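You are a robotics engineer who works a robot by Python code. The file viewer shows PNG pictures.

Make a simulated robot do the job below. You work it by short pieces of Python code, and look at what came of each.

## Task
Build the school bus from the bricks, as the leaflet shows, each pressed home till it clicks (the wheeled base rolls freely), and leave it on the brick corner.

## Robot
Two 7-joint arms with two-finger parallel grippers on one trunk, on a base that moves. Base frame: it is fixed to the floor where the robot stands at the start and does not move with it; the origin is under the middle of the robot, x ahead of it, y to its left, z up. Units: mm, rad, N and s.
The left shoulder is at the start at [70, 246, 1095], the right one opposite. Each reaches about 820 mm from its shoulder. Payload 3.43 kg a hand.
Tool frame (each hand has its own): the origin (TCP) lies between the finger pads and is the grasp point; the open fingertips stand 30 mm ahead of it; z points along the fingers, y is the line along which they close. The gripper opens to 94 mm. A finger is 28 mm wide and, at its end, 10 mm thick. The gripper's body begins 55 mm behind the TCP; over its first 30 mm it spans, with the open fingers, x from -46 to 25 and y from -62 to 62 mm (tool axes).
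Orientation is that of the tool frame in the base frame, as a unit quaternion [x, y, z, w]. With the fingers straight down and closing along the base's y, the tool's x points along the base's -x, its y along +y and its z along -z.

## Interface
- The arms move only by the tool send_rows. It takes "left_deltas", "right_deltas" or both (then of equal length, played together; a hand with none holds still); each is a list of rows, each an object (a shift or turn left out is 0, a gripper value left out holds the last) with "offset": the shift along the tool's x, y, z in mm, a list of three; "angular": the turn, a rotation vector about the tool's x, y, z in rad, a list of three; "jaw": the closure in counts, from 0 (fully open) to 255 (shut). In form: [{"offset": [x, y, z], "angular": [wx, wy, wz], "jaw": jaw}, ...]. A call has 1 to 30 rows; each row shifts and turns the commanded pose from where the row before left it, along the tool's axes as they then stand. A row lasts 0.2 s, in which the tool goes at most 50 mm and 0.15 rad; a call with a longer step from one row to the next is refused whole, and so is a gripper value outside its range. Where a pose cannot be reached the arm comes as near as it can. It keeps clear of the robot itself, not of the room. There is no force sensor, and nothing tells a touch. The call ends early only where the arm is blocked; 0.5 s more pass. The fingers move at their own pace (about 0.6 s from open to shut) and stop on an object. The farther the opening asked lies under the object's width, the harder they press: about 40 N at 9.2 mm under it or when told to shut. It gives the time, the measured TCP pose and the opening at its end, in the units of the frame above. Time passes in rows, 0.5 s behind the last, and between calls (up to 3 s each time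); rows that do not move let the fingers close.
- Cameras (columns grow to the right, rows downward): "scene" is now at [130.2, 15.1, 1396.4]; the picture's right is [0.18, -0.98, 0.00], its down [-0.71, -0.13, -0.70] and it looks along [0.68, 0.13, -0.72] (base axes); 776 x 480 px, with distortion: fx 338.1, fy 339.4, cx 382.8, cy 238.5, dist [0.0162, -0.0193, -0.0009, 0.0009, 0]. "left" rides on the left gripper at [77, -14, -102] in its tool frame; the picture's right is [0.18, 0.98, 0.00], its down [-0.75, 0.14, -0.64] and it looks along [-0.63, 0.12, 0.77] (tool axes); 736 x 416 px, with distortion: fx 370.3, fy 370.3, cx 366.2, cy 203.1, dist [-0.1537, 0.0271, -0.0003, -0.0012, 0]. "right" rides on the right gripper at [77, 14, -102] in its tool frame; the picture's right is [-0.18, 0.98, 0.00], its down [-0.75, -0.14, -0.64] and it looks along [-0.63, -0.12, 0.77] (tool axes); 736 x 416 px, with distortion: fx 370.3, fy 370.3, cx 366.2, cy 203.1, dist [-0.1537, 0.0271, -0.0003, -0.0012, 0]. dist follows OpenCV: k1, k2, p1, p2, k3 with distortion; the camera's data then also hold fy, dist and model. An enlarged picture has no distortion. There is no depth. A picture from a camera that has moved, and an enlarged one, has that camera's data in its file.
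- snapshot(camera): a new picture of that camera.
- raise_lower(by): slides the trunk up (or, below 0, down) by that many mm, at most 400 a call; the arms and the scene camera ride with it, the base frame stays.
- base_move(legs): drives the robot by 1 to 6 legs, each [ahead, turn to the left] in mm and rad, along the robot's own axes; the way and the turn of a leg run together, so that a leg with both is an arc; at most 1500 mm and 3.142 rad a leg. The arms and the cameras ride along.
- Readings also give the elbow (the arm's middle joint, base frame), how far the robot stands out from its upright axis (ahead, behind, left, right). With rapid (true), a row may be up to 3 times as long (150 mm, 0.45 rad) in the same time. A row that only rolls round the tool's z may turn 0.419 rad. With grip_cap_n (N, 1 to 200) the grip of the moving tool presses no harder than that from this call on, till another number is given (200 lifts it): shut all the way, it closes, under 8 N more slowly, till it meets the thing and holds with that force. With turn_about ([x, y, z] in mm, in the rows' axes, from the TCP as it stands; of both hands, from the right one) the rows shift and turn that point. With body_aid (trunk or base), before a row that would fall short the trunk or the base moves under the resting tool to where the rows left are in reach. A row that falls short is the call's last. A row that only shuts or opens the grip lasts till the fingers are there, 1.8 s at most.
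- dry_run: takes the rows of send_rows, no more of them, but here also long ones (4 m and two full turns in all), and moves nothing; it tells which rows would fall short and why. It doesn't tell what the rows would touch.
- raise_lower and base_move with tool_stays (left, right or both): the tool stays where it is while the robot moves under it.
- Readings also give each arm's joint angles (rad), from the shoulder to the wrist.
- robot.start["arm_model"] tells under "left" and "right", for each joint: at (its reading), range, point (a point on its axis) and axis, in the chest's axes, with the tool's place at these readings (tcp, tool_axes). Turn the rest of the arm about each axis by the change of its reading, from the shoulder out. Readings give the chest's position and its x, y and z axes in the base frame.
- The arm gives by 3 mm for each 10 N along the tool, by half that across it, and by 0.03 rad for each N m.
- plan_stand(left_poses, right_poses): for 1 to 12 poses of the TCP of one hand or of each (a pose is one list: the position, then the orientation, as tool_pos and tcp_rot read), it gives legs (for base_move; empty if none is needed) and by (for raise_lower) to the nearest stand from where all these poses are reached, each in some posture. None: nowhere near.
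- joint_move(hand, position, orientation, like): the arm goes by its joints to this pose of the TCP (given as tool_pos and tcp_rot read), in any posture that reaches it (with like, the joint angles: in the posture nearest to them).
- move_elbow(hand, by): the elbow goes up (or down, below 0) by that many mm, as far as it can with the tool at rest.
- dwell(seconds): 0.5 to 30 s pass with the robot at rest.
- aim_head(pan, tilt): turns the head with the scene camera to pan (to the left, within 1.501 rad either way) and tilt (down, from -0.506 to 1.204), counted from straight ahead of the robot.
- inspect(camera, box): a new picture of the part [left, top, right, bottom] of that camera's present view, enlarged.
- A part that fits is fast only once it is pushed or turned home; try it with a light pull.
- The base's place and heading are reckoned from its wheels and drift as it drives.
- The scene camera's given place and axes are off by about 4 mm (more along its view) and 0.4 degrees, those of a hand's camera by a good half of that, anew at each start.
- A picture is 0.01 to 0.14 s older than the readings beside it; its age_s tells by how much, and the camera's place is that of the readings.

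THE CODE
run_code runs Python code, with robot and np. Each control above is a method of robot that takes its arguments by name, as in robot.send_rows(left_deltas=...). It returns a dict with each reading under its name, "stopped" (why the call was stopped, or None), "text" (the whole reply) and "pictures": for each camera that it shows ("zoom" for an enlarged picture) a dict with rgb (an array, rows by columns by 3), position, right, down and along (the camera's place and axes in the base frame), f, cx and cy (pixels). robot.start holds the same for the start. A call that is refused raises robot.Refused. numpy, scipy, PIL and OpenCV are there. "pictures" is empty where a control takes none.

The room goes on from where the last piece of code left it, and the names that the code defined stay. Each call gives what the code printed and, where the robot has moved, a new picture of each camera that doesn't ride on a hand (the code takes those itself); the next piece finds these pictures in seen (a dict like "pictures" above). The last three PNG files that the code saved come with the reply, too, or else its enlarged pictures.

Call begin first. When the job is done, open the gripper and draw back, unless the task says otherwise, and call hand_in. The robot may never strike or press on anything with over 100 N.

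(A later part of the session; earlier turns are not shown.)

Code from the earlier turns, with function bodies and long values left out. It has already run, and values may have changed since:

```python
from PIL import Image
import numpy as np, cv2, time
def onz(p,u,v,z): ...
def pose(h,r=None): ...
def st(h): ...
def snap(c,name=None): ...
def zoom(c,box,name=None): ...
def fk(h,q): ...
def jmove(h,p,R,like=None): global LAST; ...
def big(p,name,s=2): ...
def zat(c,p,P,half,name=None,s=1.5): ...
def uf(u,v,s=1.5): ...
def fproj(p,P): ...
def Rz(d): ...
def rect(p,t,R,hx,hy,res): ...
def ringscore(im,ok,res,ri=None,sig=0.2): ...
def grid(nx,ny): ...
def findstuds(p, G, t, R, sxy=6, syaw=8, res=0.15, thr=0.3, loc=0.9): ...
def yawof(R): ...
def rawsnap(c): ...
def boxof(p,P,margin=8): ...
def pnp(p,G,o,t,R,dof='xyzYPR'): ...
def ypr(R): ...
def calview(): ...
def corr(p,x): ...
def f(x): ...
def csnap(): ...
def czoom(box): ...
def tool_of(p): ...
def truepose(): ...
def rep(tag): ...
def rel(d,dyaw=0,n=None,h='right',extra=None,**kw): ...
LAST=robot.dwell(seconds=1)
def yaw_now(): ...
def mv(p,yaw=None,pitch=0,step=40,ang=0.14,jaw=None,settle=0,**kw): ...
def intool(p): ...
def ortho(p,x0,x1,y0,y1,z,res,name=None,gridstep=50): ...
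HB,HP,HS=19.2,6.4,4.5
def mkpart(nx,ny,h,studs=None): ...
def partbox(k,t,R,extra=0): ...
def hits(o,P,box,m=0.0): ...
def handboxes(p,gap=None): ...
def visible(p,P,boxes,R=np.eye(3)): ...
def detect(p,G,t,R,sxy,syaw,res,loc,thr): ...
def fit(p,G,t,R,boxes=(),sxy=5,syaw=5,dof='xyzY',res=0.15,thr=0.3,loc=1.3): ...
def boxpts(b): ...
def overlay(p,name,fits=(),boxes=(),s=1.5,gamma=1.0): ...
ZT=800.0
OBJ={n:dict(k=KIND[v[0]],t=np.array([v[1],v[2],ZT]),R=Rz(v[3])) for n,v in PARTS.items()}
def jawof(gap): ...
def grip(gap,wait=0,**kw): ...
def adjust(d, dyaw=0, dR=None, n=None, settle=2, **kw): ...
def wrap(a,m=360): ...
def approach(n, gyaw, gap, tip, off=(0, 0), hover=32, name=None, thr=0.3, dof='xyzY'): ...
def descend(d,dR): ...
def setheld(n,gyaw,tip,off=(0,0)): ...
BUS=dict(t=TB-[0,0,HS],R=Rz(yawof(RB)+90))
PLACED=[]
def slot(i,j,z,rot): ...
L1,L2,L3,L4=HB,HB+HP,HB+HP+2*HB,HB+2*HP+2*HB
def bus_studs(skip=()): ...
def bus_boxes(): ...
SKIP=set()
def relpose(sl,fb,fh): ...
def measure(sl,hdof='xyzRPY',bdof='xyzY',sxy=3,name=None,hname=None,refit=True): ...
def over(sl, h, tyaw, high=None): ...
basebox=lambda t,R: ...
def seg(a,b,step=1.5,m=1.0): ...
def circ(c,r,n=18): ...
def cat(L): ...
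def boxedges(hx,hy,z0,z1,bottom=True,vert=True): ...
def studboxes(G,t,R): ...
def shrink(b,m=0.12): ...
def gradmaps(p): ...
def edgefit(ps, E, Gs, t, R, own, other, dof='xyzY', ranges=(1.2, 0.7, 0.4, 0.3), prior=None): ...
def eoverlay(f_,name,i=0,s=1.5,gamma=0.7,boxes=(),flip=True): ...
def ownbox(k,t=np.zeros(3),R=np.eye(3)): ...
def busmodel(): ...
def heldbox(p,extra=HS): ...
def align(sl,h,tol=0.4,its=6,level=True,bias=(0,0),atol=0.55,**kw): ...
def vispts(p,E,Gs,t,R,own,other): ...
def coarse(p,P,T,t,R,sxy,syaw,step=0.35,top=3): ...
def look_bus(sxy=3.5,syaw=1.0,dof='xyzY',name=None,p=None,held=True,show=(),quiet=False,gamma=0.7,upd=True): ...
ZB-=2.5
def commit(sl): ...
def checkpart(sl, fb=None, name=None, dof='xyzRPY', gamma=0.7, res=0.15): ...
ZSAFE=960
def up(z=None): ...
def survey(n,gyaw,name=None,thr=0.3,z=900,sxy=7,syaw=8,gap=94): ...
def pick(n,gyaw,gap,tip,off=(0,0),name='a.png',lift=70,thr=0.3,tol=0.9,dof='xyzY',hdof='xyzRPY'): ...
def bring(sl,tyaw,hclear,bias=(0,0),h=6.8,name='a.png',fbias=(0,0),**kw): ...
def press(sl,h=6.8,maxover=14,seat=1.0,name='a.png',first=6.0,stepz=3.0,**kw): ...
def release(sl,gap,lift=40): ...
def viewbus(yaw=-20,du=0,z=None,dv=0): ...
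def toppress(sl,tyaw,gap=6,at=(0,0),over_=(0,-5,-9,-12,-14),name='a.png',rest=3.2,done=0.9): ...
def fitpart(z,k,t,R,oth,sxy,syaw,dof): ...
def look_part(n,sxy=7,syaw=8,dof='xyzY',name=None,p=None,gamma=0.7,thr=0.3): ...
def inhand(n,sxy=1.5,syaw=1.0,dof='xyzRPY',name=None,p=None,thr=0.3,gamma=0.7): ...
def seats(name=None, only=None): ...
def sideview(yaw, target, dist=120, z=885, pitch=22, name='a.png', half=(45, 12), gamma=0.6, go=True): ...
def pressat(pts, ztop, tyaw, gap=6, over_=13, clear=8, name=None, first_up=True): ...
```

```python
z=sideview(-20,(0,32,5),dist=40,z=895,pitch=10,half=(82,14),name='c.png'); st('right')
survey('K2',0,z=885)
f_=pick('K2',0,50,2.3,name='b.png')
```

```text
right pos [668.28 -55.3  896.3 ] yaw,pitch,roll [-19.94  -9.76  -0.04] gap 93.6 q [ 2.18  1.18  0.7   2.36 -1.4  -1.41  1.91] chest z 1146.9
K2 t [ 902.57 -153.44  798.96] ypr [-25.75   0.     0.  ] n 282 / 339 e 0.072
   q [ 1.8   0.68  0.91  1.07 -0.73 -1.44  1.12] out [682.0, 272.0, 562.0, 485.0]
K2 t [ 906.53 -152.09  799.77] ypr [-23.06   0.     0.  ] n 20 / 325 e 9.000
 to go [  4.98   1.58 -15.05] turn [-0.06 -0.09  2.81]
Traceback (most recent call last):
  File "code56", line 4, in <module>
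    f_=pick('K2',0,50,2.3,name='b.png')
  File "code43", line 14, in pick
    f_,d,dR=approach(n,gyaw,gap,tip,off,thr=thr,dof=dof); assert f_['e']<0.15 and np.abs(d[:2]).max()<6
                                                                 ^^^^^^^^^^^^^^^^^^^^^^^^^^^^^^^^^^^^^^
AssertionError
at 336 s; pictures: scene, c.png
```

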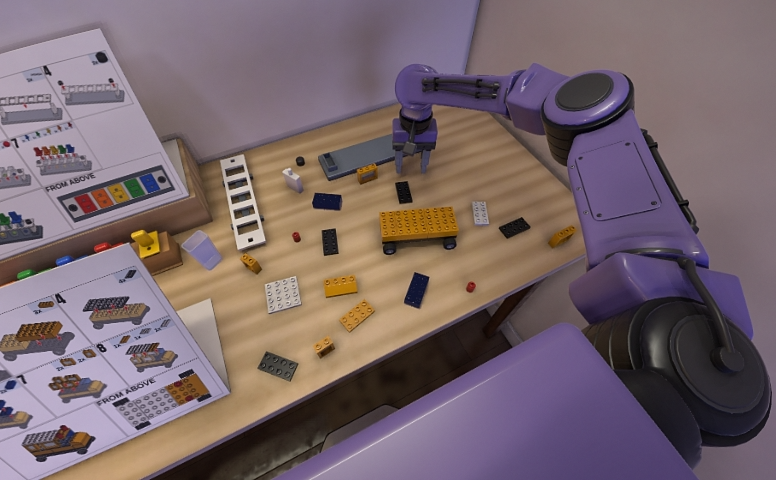

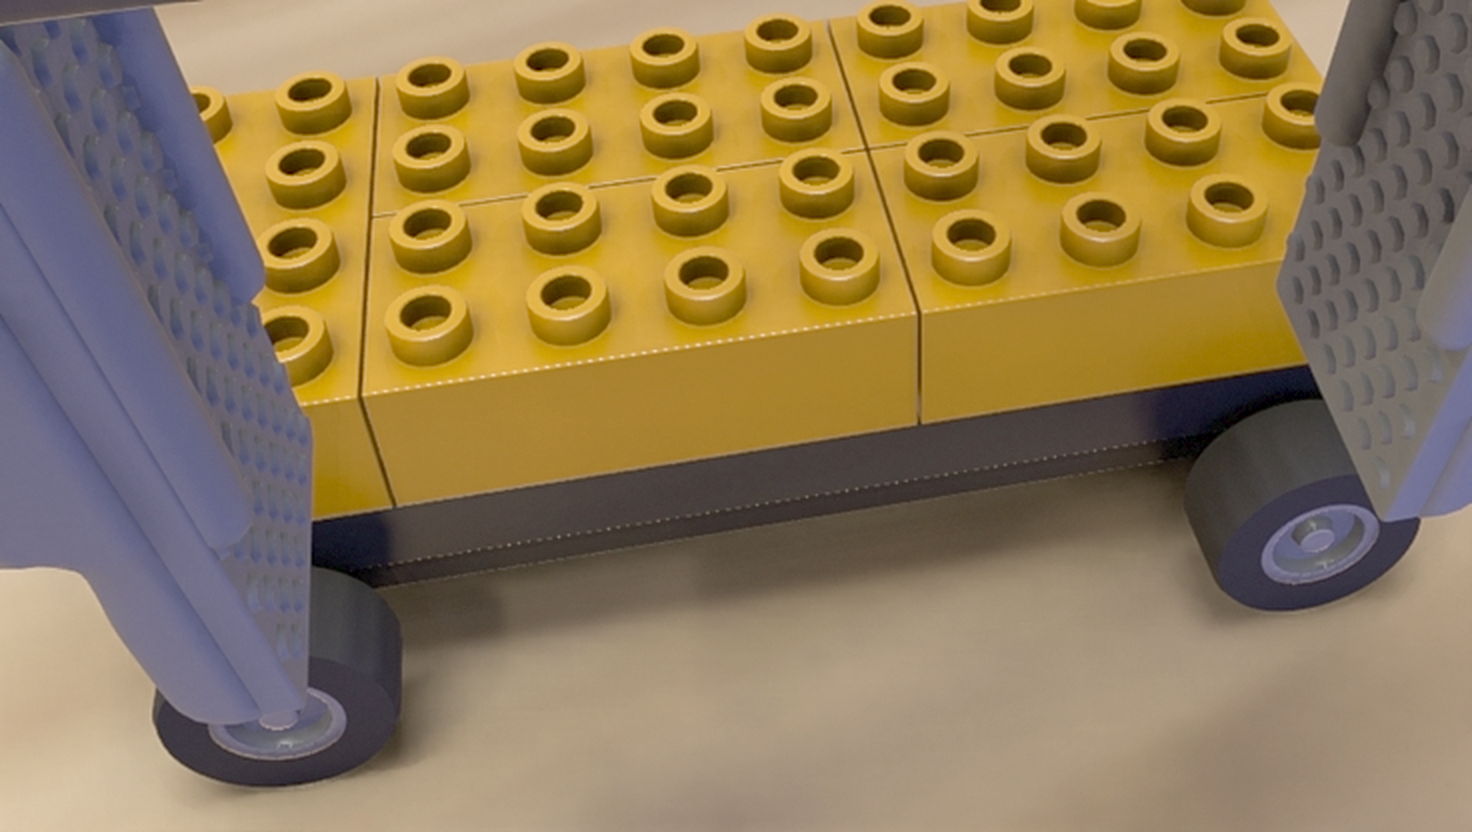

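```python
print(LAST['text'])
st('right'); p=csnap(); big(p,'a.png')
s7=snap('scene'); print(onz(s7,404,192,806))
zs=zoom('scene',[330,130,470,220],'b.png')
```

```text
time_s: 335.6
left_tool_pos: [534.0, 693.4, 1255.1]
left_tcp_rot: [-0.149, 0.973, 0.026, 0.173]
left_finger_gap: 93.9
left_joint angles: [2.889, 1.056, 0.888, 1.873, -0.44, -2.009, 1.337]
left_elbow: [180.9, 778.1, 1302.5]
right_tool_pos: [906.3, 130.4, 848.5]
right_tcp_rot: [0.071, 0.997, 0.0, 0.0]
right_finger_gap: 49.8
right_joint angles: [1.674, 0.654, 0.965, 1.011, -0.796, -1.379, 1.093]
right_elbow: [629.0, -15.0, 1160.8]
right joints allow a turn about the tool's z of: [2.443, -4.189]
trunk travel left (down, up): [-726.0, 114.0]
robot x, y, heading: [204.6, 273.9, 0.31]
stands out: [682.0, 272.0, 564.0, 478.0]
chest position: [205.7, 274.1, 1150.8]
chest axes: [[0.9526, 0.3042, 0.0004], [-0.3042, 0.9526, -0.0001], [-0.0004, 0.0, 1.0]]
head pan, tilt: [-0.449, 1.0]
right pos [ 902.88 -152.29  848.5 ] yaw,pitch,roll [-25.91   0.     0.  ] gap 49.8 q [ 1.67  0.65  0.96  1.01 -0.8  -1.38  1.09] chest z 1150.8
[ 855.84 -112.51  806.  ]
at 336 s; pictures: a.png, b.png
```

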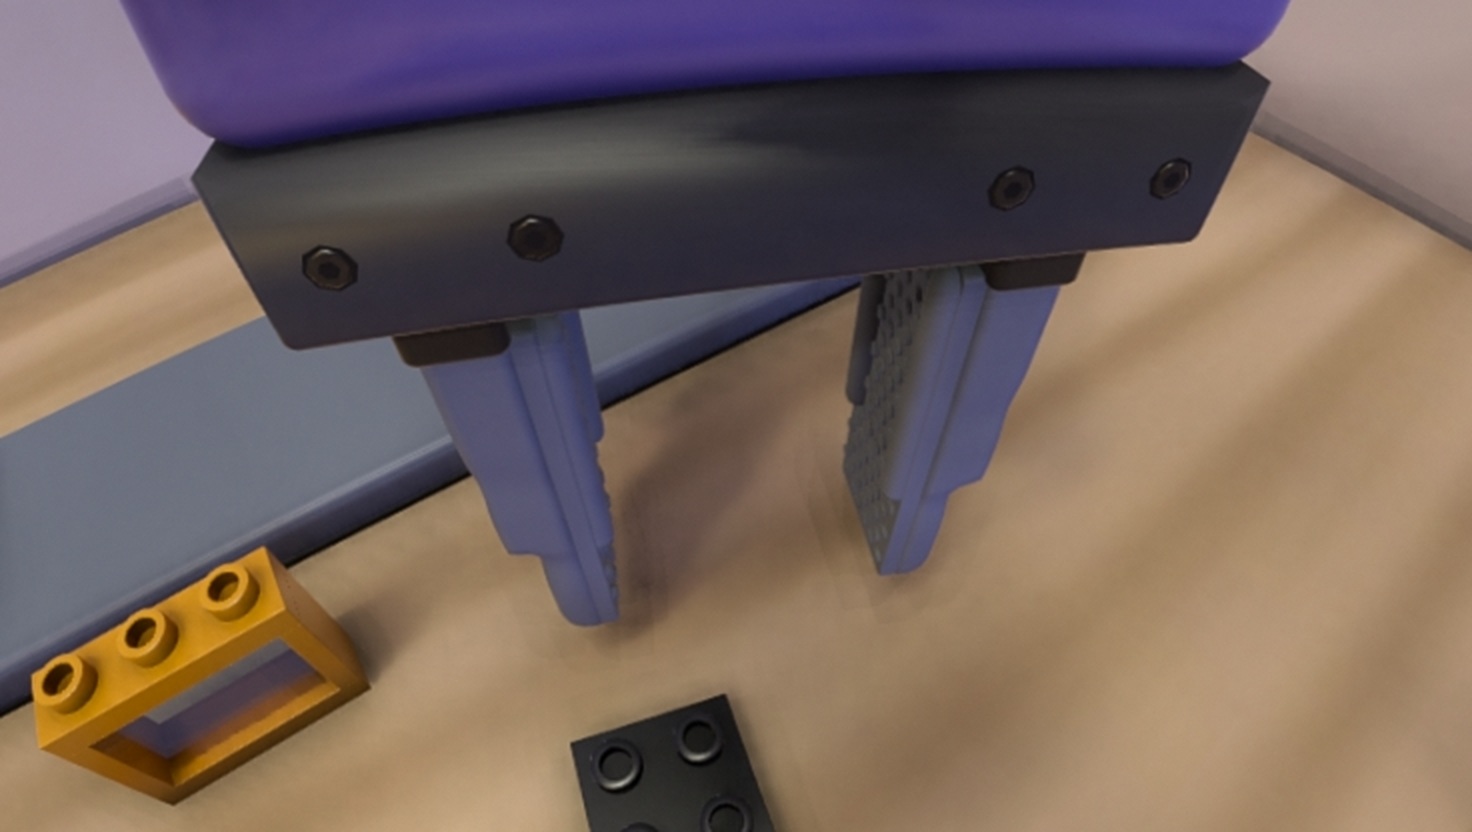

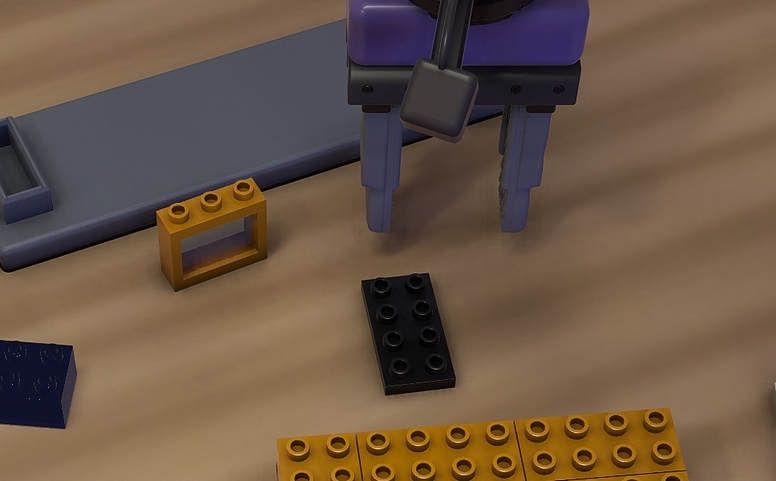

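```python
zsT=zs
c4=np.array([onz(zs,u,v,806.4) for u,v in [(361,280),(429,273),(455,380),(385,387)]]); print(c4,c4.mean(0))
d=(c4[0]+c4[1]-c4[2]-c4[3]); yw=np.degrees(np.arctan2(d[1],d[0])); print(yw)
OBJ['K2'].update(t=np.r_[c4.mean(0)[:2],ZT],R=Rz(yw))
adjust([0,0,60],settle=0)
survey('K2',0,z=900,name='a.png')
```

```text
[[ 892.41 -106.35  806.4 ]
 [ 882.58 -136.63  806.4 ]
 [ 821.64 -117.26  806.4 ]
 [ 831.62  -87.46  806.4 ]] [ 857.06 -111.92  806.4 ]
-17.447126715831022
K2 t [ 860.22 -107.72  799.44] ypr [-17.08   0.     0.  ] n 136 / 297 e 0.070
   q [ 1.88  0.79  0.93  1.4  -0.86 -1.44  1.21] out [639.0, 272.0, 563.0, 512.0]
at 340 s; pictures: scene, a.png
```

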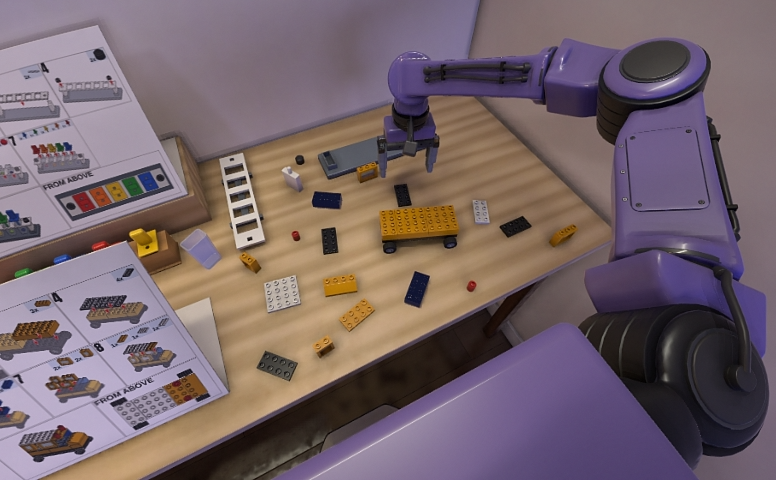

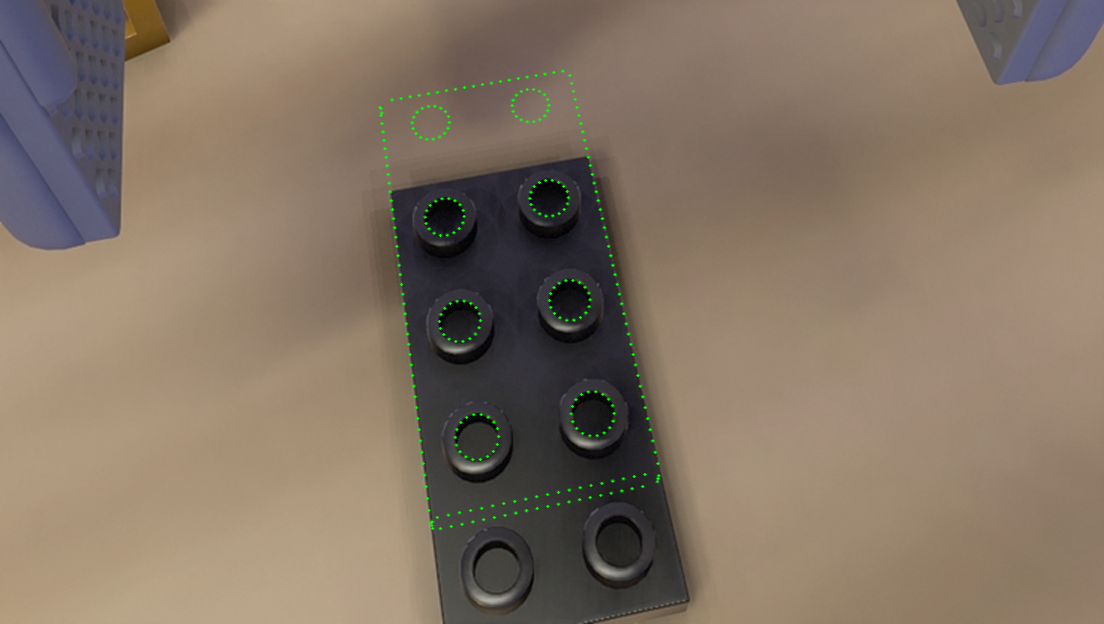

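```python
def fitpart(z,k,t,R,oth,sxy,syaw,dof):
    own=[(c,r_,h-0.2) for c,r_,h in ownbox(k)]
    P,T=vispts(z,k['E'],k['G'],t,R,own,oth); st_=coarse(z,P,T,t,R,sxy,syaw,top=3)
    f_=max([edgefit([z],k['E'],k['G'],t_,R_,own,oth,dof,ranges=(0.9,0.6,0.4,0.3)) for _,t_,R_ in st_],key=lambda f:f['n']); f_['z']=z
    if f_['n']<MINFRAC*f_['nv']: f_['e']=9
    return f_
MINFRAC=0.55
OBJ['K2']['t']=OBJ['K2']['t']-OBJ['K2']['R']@[16,0,0]
survey('K2',0,z=900,name='a.png')
f_=pick('K2',0,50,2.3,name='b.png')
```

```text
K2 t [ 845.29 -102.79  799.57] ypr [-17.09   0.     0.  ] n 284 / 339 e 0.071
   q [ 1.9   0.81  0.93  1.48 -0.88 -1.43  1.24] out [626.0, 272.0, 564.0, 518.0]
K2 t [ 845.05 -101.63  799.67] ypr [-17.03   0.     0.  ] n 278 / 325 e 0.082
 to go [  2.61  -0.02 -19.  ] turn [ 0.15 -0.09 -0.13]
K2 t [ 845.67 -101.5   799.29] ypr [-17.01   0.     0.  ] n 260 / 325 e 0.068
  rest [ 1.13  0.13 -2.14]
K2 t [ 844.94 -102.16  799.32] ypr [-16.94   0.     0.  ] n 267 / 325 e 0.070
  rest [-0.64 -0.47  0.24]
K2 in hand [ 0.24 -0.07 32.04] ypr [-0.05 -0.43  0.14] n 210 / 237 e 0.074 gap 30.8
at 349 s; pictures: scene, a.png, b.png
```

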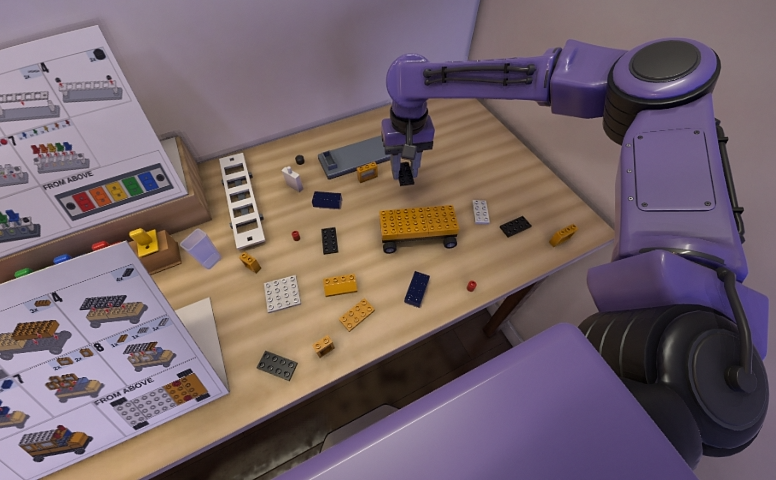

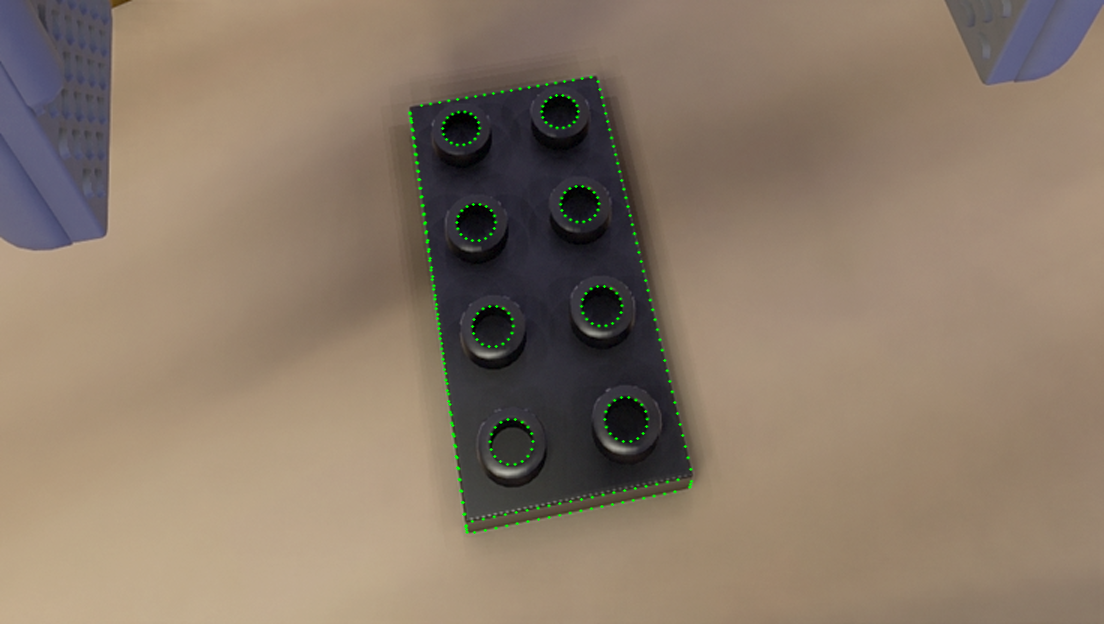

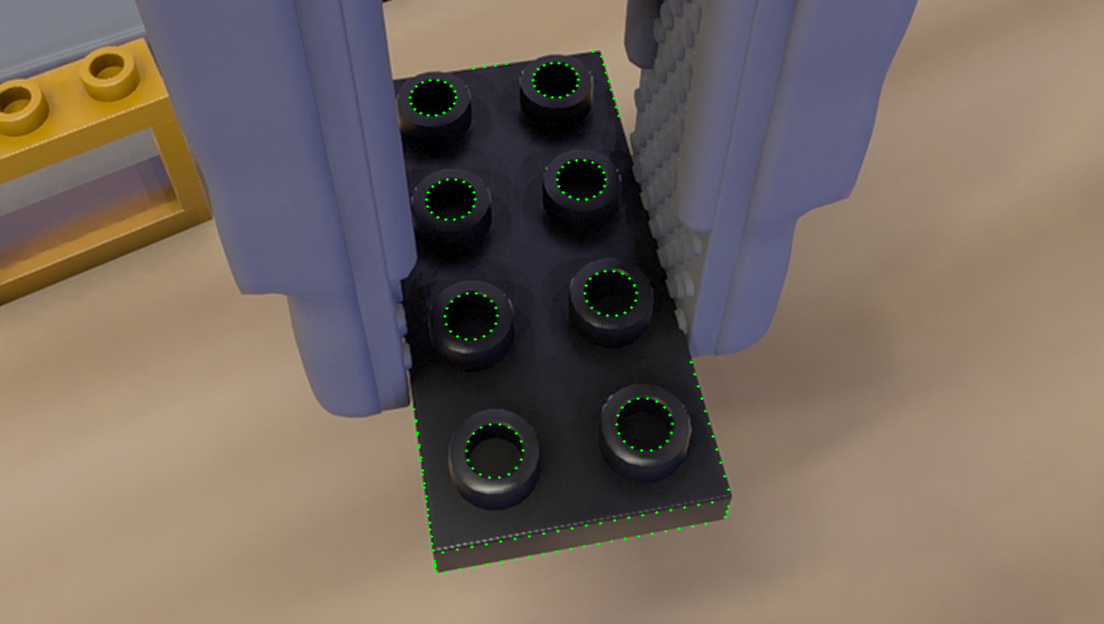

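```python
def setdown(sl,gap,h=6.8,to=2.2,name='a.png',lift=12,**kw):
    adjust([0,0,to-h],n=2); e,a,fb=measure(sl,name=name,**kw)
    if not fb['good'] or np.abs(e[:2]).max()>1.0 or e[2]>4.7:
        print('not resting well'); adjust([0,0,h-to]); return False
    grip(gap); commit(sl); adjust([0,0,lift],settle=0); return True
def resting(sl,name=None):
    SKIP.add(sl); fb=look_bus(held=False,quiet=True)
    _,k,t,R=[q for q in PLACED if q[0]==sl][0]; tw,Rw=fb['t']+fb['R']@(t+[0,0,2.5]),fb['R']@R
    z=czoom(boxof(csnap(),boxpts(partbox(k,tw,Rw,HS)),10)); oth=handboxes(z)+[b for b,q in zip(bus_boxes(),PLACED) if q[0]!=sl]
    f_=fitpart(z,k,tw,Rw,oth,3,1.5 if k['name']!='rnd' else 0,'xyzRPY' if k['name']!='rnd' else 'xyz'); e,a=relpose(sl,fb,f_)
    print(sl,'rests at',e,'ypr',a,'n',f_['n'],'/',f_['nv'])
    if name: eoverlay(f_,name,boxes=[partbox(k,fb['t']+fb['R']@t,Rw)])
    return e,a,f_
def ends(sl):
    _,k,t,R=[q for q in PLACED if q[0]==sl][0]
    return [tuple(np.clip((t+R@[s_*16,0,0])[:2],-62,62).round(1)) for s_ in(-1,1)], t[2]+k['h']+HS, tuple(np.clip(t[:2],-63,63))
def finish(sl,tyaw,center=True,over_=13,name=None):
    pts,zt,c=ends(sl); SKIP.add(sl)
    if center: pressat([c],zt,tyaw,first_up=False,over_=over_,clear=9)
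    SKIP.discard(sl); pressat(pts,zt,tyaw,first_up=False,over_=over_,name=name)
ok=bring('P2',70,14)
if ok and setdown('P2',42):
    e,a,f_=resting('P2',name='b.png')
    if np.abs(e[:2]).max()<1 and e[2]<4.6: finish('P2',70,name='c.png')
```

```text
q [ 1.87  1.14  1.07  1.94 -1.08 -1.56  0.  ]
P2 err [ 2.63 -0.22 14.26] ypr [-0.17 -0.64 -0.67] | bus n 278/422 e 0.07 [736.62 -79.25 831.15] 70.00 | hand [ 0.09 -0.23 32.28] n 180 e 0.07 tcp z 896.9
P2 err [-0.36 -0.13 12.87] ypr [-0.15 -0.67 -0.79] | bus n 292/420 e 0.08 [735.64 -79.75 830.51] 69.84 | hand [ 0.09 -0.23 32.28]  tcp z 894.9
P2 err [-0.55 -0.6   6.32] ypr [-0.1  -0.72 -0.67] | bus n 294/404 e 0.08 [735.97 -80.02 832.19] 69.71 | hand [ 0.09 -0.23 32.28]  tcp z 890.0
P2 err [-0.46 -0.47  6.37] ypr [-0.12 -0.73 -0.66] | bus n 281/402 e 0.08 [735.98 -79.98 832.15] 69.73 | hand [ 0.09 -0.23 32.28]  tcp z 890.0
P2 err [0.63 0.34 6.28] ypr [-0.13 -0.51 -0.77] | bus n 253/393 e 0.07 [736.1  -79.66 831.17] 69.85 | hand [ 0.09 -0.23 32.28]  tcp z 888.9
P2 err [-0.35  0.38  7.15] ypr [-0.11 -0.6  -0.71] | bus n 267/404 e 0.07 [734.91 -79.06 831.62] 69.88 | hand [ 0.09 -0.23 32.28]  tcp z 890.2
aligned True
P2 err [-0.23  0.24  3.52] ypr [-0.1  -0.62 -0.6 ] | bus n 281/406 e 0.07 [735.27 -79.07 831.4 ] 69.84 | hand [ 0.19 -0.18 32.16] n 192 e 0.07 tcp z 886.3
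P2 rests at [-0.86  0.43  4.54] ypr [-0.2  -0.09  0.32] n 249 / 325
press (np.float64(-16.0), np.float64(-16.0)) from [-0.54 -0.16  8.68] -> tip err [-0.42 -0.4   4.36] n 383 562 
press (np.float64(-32.0), np.float64(-16.0)) from [0.29 0.01 7.8 ] -> tip err [0.21 0.01 0.54] n 466 758 
press (np.float64(0.0), np.float64(-16.0)) from [-0.55 -0.51  8.01] -> tip err [-0.27 -0.73  0.37] n 471 708
at 376 s; pictures: scene, a.png, b.png, c.png
```

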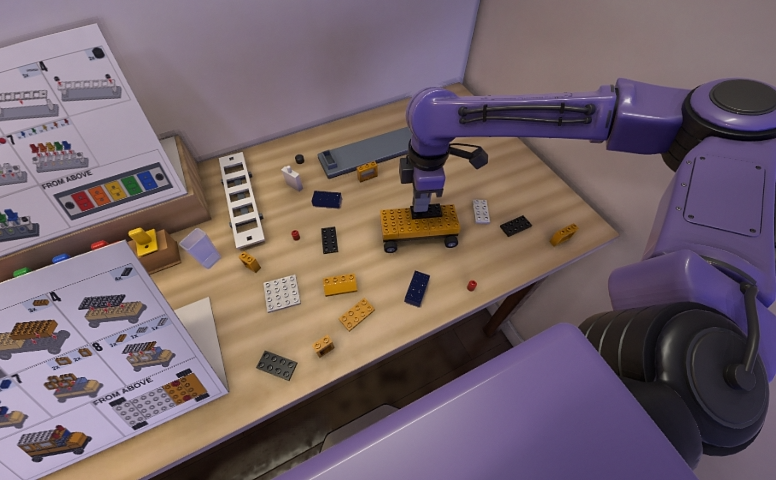

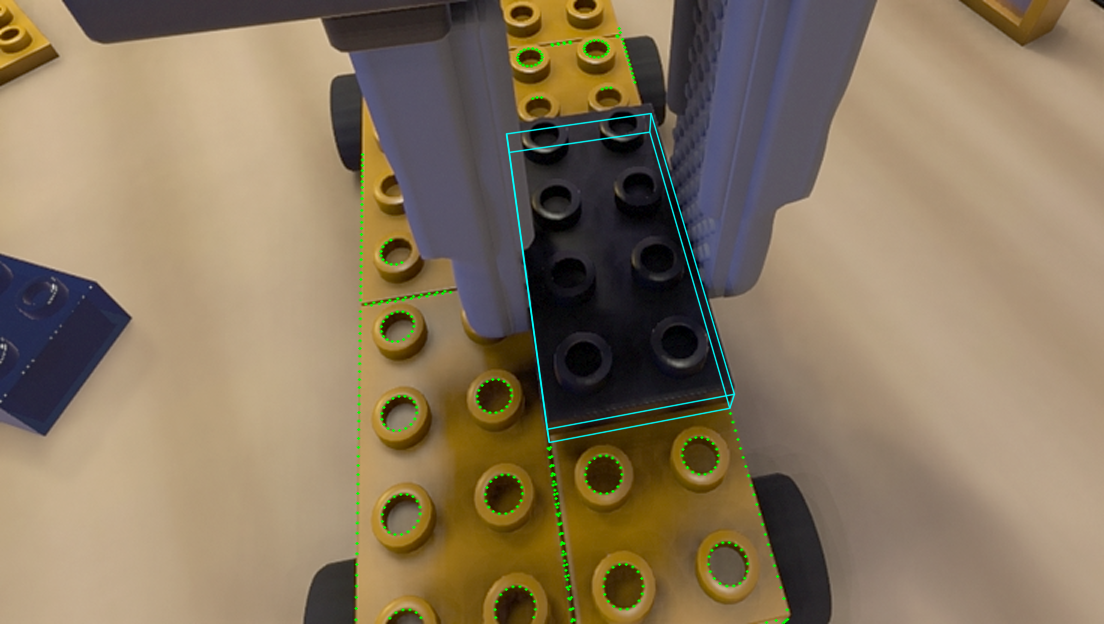

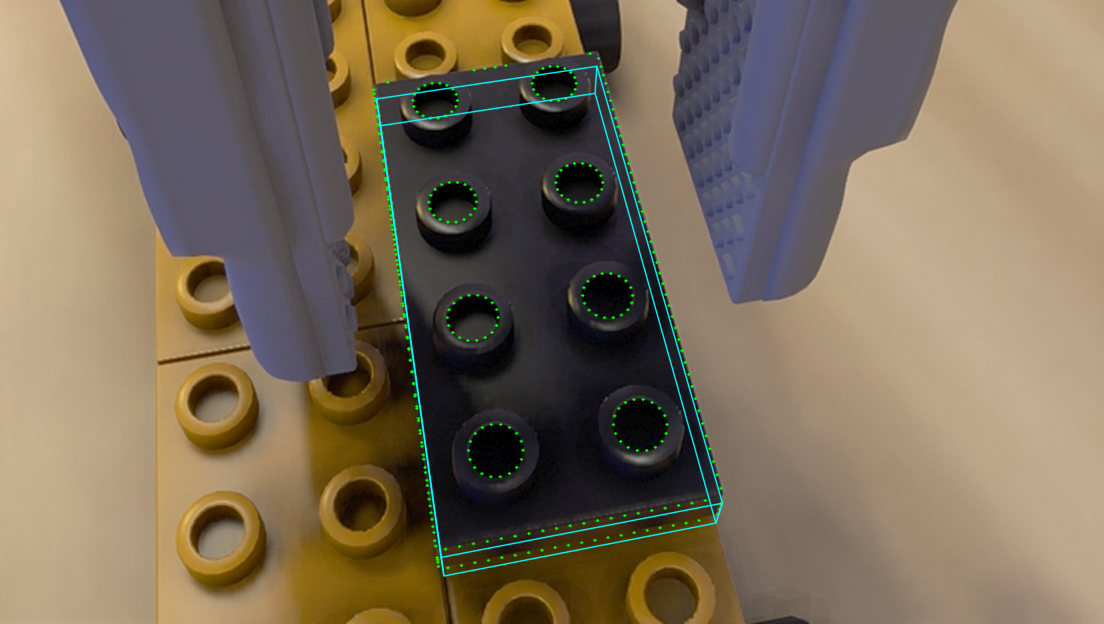

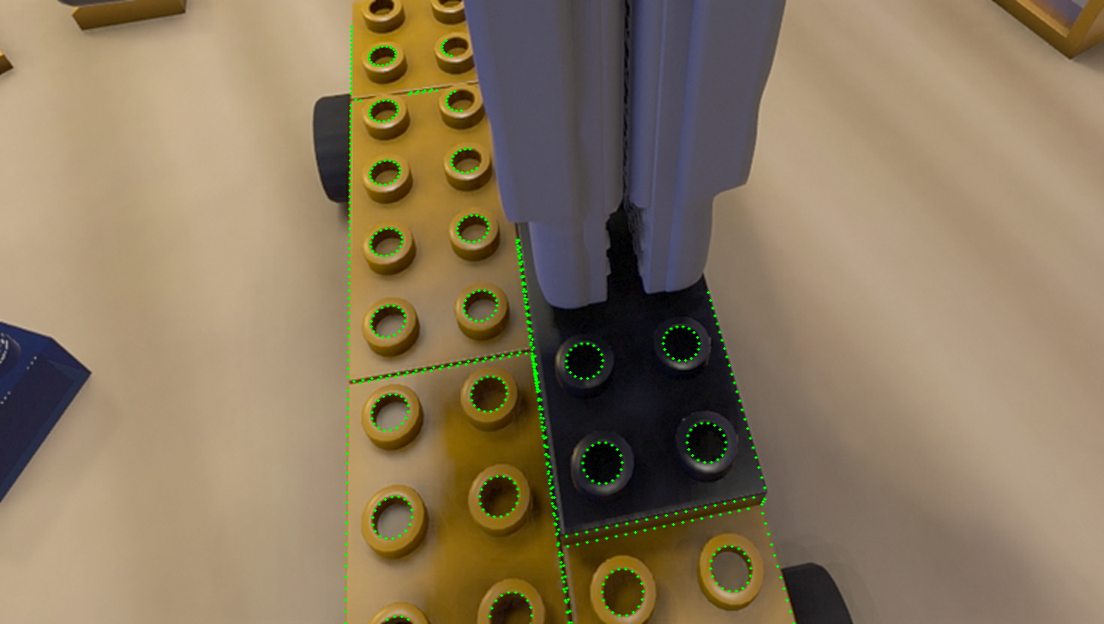

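```python
z=sideview(160,(-16,-32,22),dist=75,z=895,pitch=20,half=(48,12))
```

```text
at 382 s; pictures: scene, a.png
```

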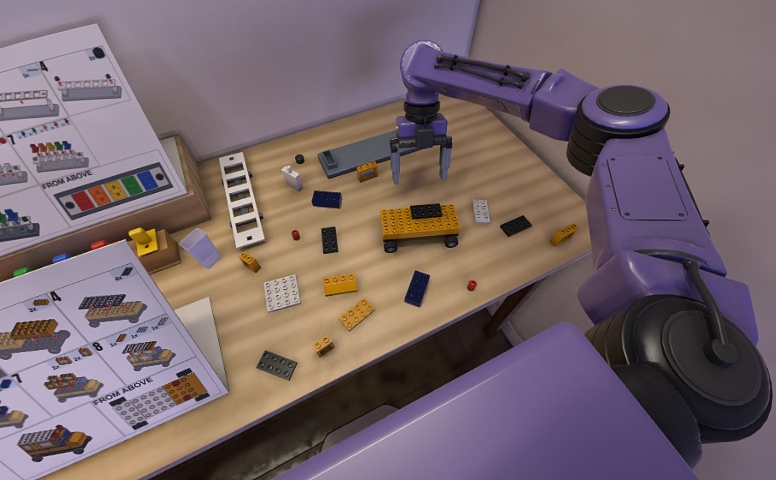

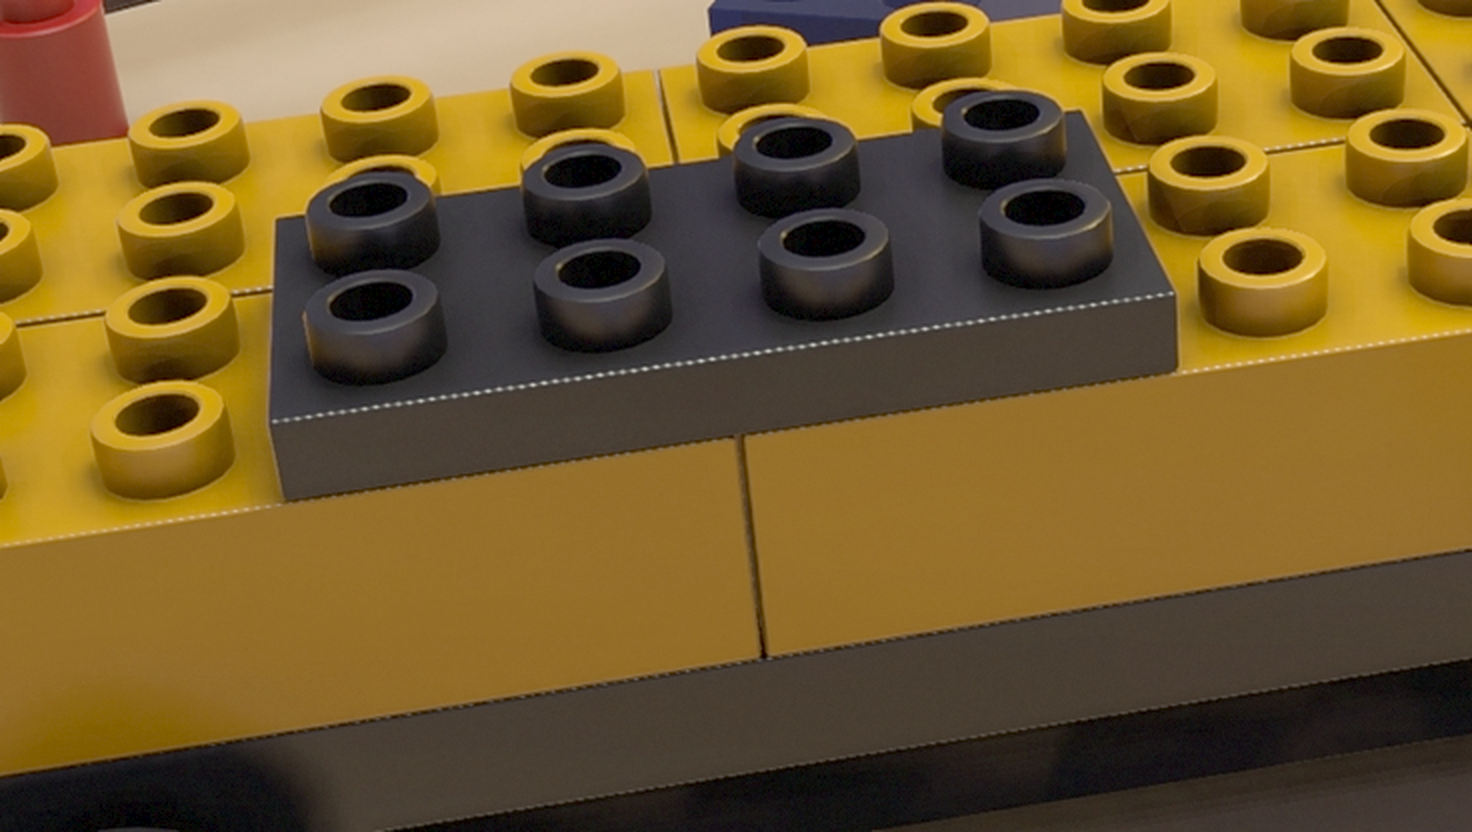

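```python
survey('K1',90,z=900,name='a.png')
f_=pick('K1',90,80,2.3,name='b.png')
ok=bring('P3',-20,15,bias=(0,2.0),fbias=(0,0.1),h=7.0)
if ok and setdown('P3',74,h=7.0,to=0.8):
    e,a,f_=resting('P3',name='b.png')
    if np.abs(e[:2]).max()<0.8 and e[2]<4.2: finish('P3',-20,name='c.png')
```

```text
K1 t [799.22 101.76 798.79] ypr [-16.22   0.     0.  ] n 258 / 317 e 0.070
   q [ 1.85  0.47  1.06  1.62 -0.92 -1.41  0.14] out [582.0, 272.0, 562.0, 431.0]
K1 t [801.41 100.72 800.1 ] ypr [-16.25   0.     0.  ] n 255 / 316 e 0.077
 to go [  2.57   0.14 -18.87] turn [0.13 0.11 0.17]
K1 t [800.08 102.07 799.33] ypr [-16.19   0.     0.  ] n 229 / 292 e 0.067
  rest [ 0.22 -1.24 -2.08]
K1 t [801.    99.83 799.18] ypr [-16.29   0.     0.  ] n 225 / 292 e 0.071
  rest [-0.64  0.34  0.23]
K1 in hand [-0.8  -0.25 32.84] ypr [-90.25  -0.22   0.94] n 211 / 252 e 0.066 gap 63.1
   q [ 2.33  1.01  0.53  2.08 -1.04 -1.27  1.51]
P3 err [ 1.63  4.06 14.9 ] ypr [ 0.36 -0.28 -0.75] | bus n 449/739 e 0.07 [735.68 -82.25 831.65] 69.96 | hand [-0.35 -0.09 32.3 ] n 235 e 0.07 tcp z 898.0
P3 err [-0.49  1.49 14.93] ypr [ 0.37 -0.24 -0.6 ] | bus n 455/752 e 0.07 [736.63 -80.85 831.92] 69.99 | hand [-0.35 -0.09 32.3 ]  tcp z 898.4
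P3 err [0.12 1.25 7.84] ypr [ 0.38 -0.24 -0.71] | bus n 489/788 e 0.08 [735.71 -82.09 830.07] 69.95 | hand [-0.35 -0.09 32.3 ]  tcp z 889.4
P3 err [ 1.02 -0.12  7.46] ypr [ 0.4  -0.31 -0.64] | bus n 479/784 e 0.08 [735.85 -82.37 831.93] 69.85 | hand [-0.35 -0.09 32.3 ]  tcp z 890.9
P3 err [-0.12 -0.02  6.39] ypr [ 0.39 -0.3  -0.7 ] | bus n 516/819 e 0.08 [734.33 -82.52 831.59] 69.84 | hand [-0.35 -0.09 32.3 ]  tcp z 889.5
aligned True
P3 err [-0.1  -0.26  3.06] ypr [ 0.08 -0.34 -1.03] | bus n 522/845 e 0.08 [735.16 -80.83 832.12] 70.04 | hand [-0.34 -0.07 32.23] n 239 e 0.07 tcp z 886.6
P3 rests at [-0.19 -0.19  3.34] ypr [-0.25  0.11 -0.99] n 270 / 316
press (np.float64(-16.0), np.float64(16.0)) from [ 0.56 -0.62  8.52] -> tip err [ 0.52 -0.29  0.16] n 660 1088 
press (np.float64(-32.0), np.float64(16.0)) from [0.93 0.33 8.62] -> tip err [0.35 0.4  0.09] n 688 1222 
press (np.float64(0.0), np.float64(16.0)) from [-0.22 -0.17  7.94] -> tip err [-0.5  -0.67  0.15] n 737 1258
at 420 s; pictures: scene, a.png, b.png, c.png
```

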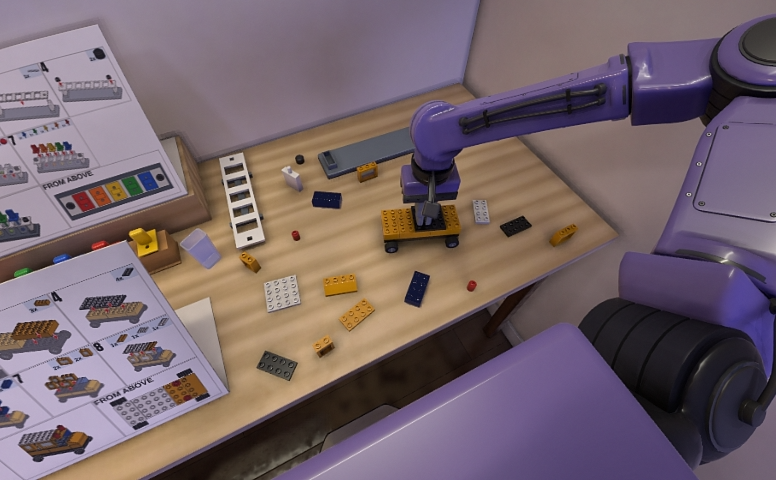

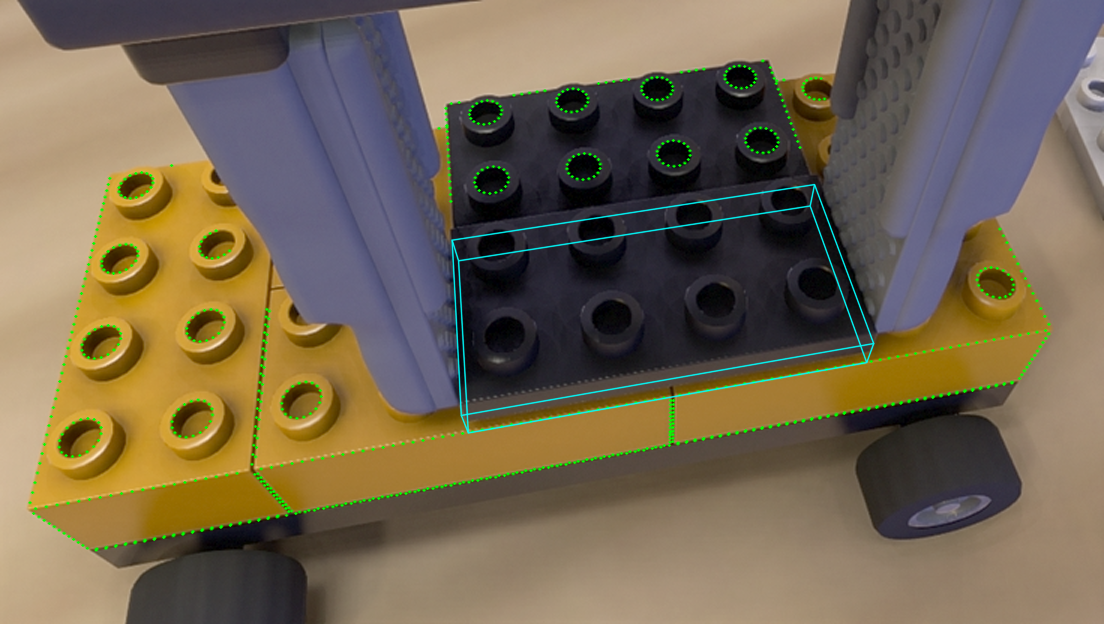

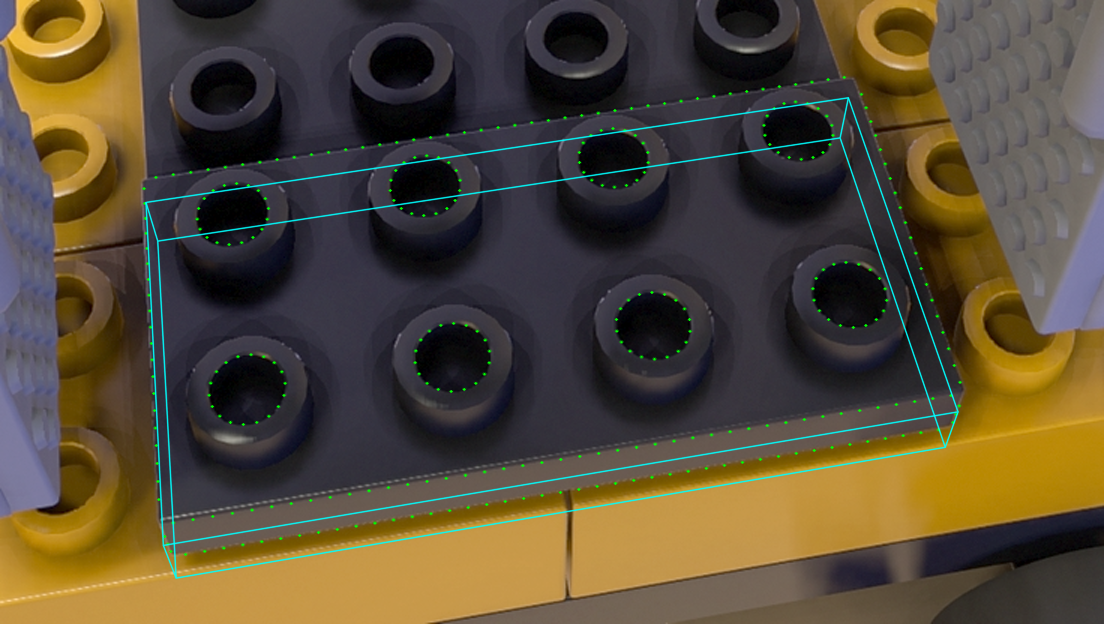

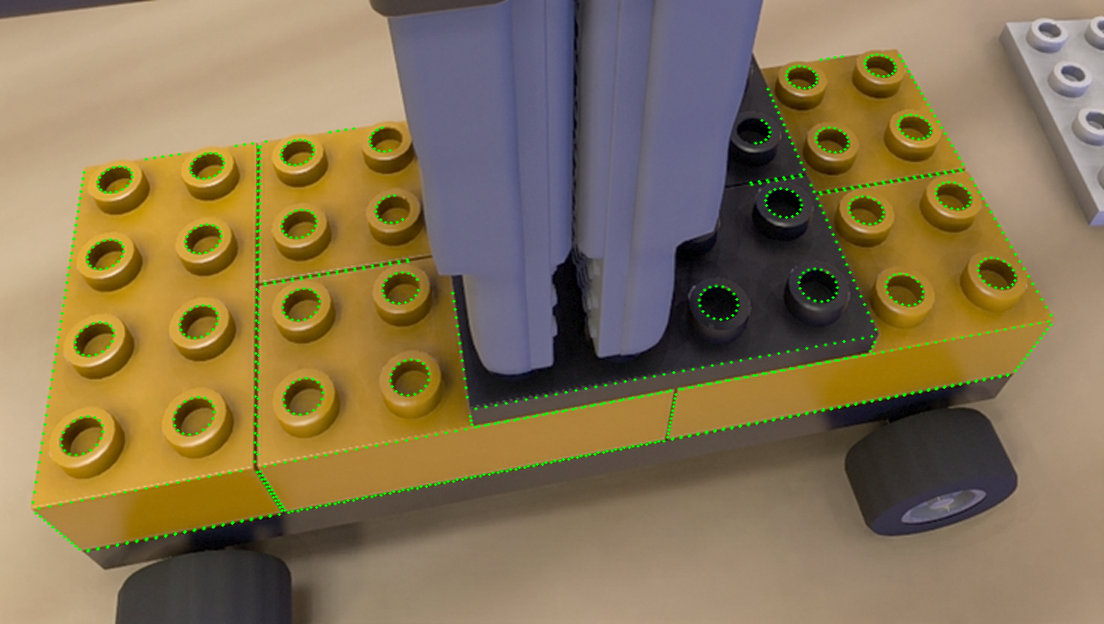

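```python
survey('K4',-90,z=900)
f_=pick('K4',-90,78,2.3,name='b.png')
ok=bring('P1',70,15,bias=(-2.0,0),fbias=(-0.1,0),h=7.0)
if ok and setdown('P1',74,h=7.0,to=0.0):
    e,a,f_=resting('P1')
    if np.abs(e[:2]).max()<0.8 and e[2]<4.2: finish('P1',70,name='c.png')
```

```text
K4 t [ 653.38 -286.78  799.34] ypr [90.12  0.    0.  ] n 282 / 316 e 0.064
   q [ 2.63  1.98  0.57  1.98 -1.14 -2.15  0.92] out [465.0, 272.0, 562.0, 586.0]
K4 t [ 652.66 -286.98  800.63] ypr [89.95  0.    0.  ] n 280 / 316 e 0.074
 to go [  1.93   0.15 -19.15] turn [-0.03 -0.06  0.  ]
K4 t [ 653.95 -286.07  798.84] ypr [90.01  0.    0.  ] n 261 / 292 e 0.082
  rest [ 0.24 -0.24  0.64]
K4 t [ 655.16 -286.5   799.1 ] ypr [89.95  0.    0.  ] n 237 / 292 e 0.073
  rest [ 0.28 -0.28 -0.2 ]
K4 in hand [-0.88 -0.19 33.03] ypr [89.75  0.19 -0.59] n 206 / 251 e 0.062 gap 62.9
   q [ 2.32  1.22  0.56  2.04 -1.07 -1.43 -0.13]
P1 err [ 2.37  2.48 15.3 ] ypr [-0.09 -0.12 -0.11] | bus n 354/439 e 0.08 [734.31 -82.22 830.57] 70.00 | hand [-0.55 -0.14 32.62] n 216 e 0.06 tcp z 897.7
P1 err [-3.26 -0.07 13.87] ypr [-0.14 -0.12  0.  ] | bus n 388/429 e 0.07 [734.3  -83.56 830.88] 69.95 | hand [-0.55 -0.14 32.62]  tcp z 896.6
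P1 err [-1.93 -0.61 15.27] ypr [-0.07 -0.13 -0.07] | bus n 332/416 e 0.08 [734.21 -81.8  831.8 ] 70.04 | hand [-0.55 -0.14 32.62]  tcp z 898.9
P1 err [-3.04 -0.5   7.53] ypr [-0.1  -0.06  0.02] | bus n 330/407 e 0.07 [734.89 -82.31 830.82] 69.98 | hand [-0.55 -0.14 32.62]  tcp z 890.2
P1 err [-0.06 -0.28  7.28] ypr [-0.09 -0.12 -0.  ] | bus n 398/456 e 0.07 [734.36 -82.59 830.56] 70.05 | hand [-0.55 -0.14 32.62]  tcp z 889.7
aligned True
P1 err [0.02 0.02 3.31] ypr [-0.23 -0.14 -0.33] | bus n 370/439 e 0.07 [734.82 -82.4  831.3 ] 70.19 | hand [-0.53 -0.15 32.57] n 225 e 0.07 tcp z 886.4
P1 rests at [-0.13  0.08  3.82] ypr [-0.07 -0.39 -0.  ] n 272 / 316
press (np.float64(-63.0), np.float64(0.0)) from [0.9  1.37 5.59] -> tip err [ 0.88  1.46 -0.26] n 181 210 
press (np.float64(-62.0), np.float64(-16.0)) from [ 0.39 -0.48  8.15] -> tip err [ 0.25 -1.03  0.79] n 385 514 
press (np.float64(-62.0), np.float64(16.0)) from [ 0.85 -0.15  8.03] -> tip err [ 6.61 -0.21  0.01] n 351 433
at 455 s; pictures: scene, b.png, a.png, c.png
```

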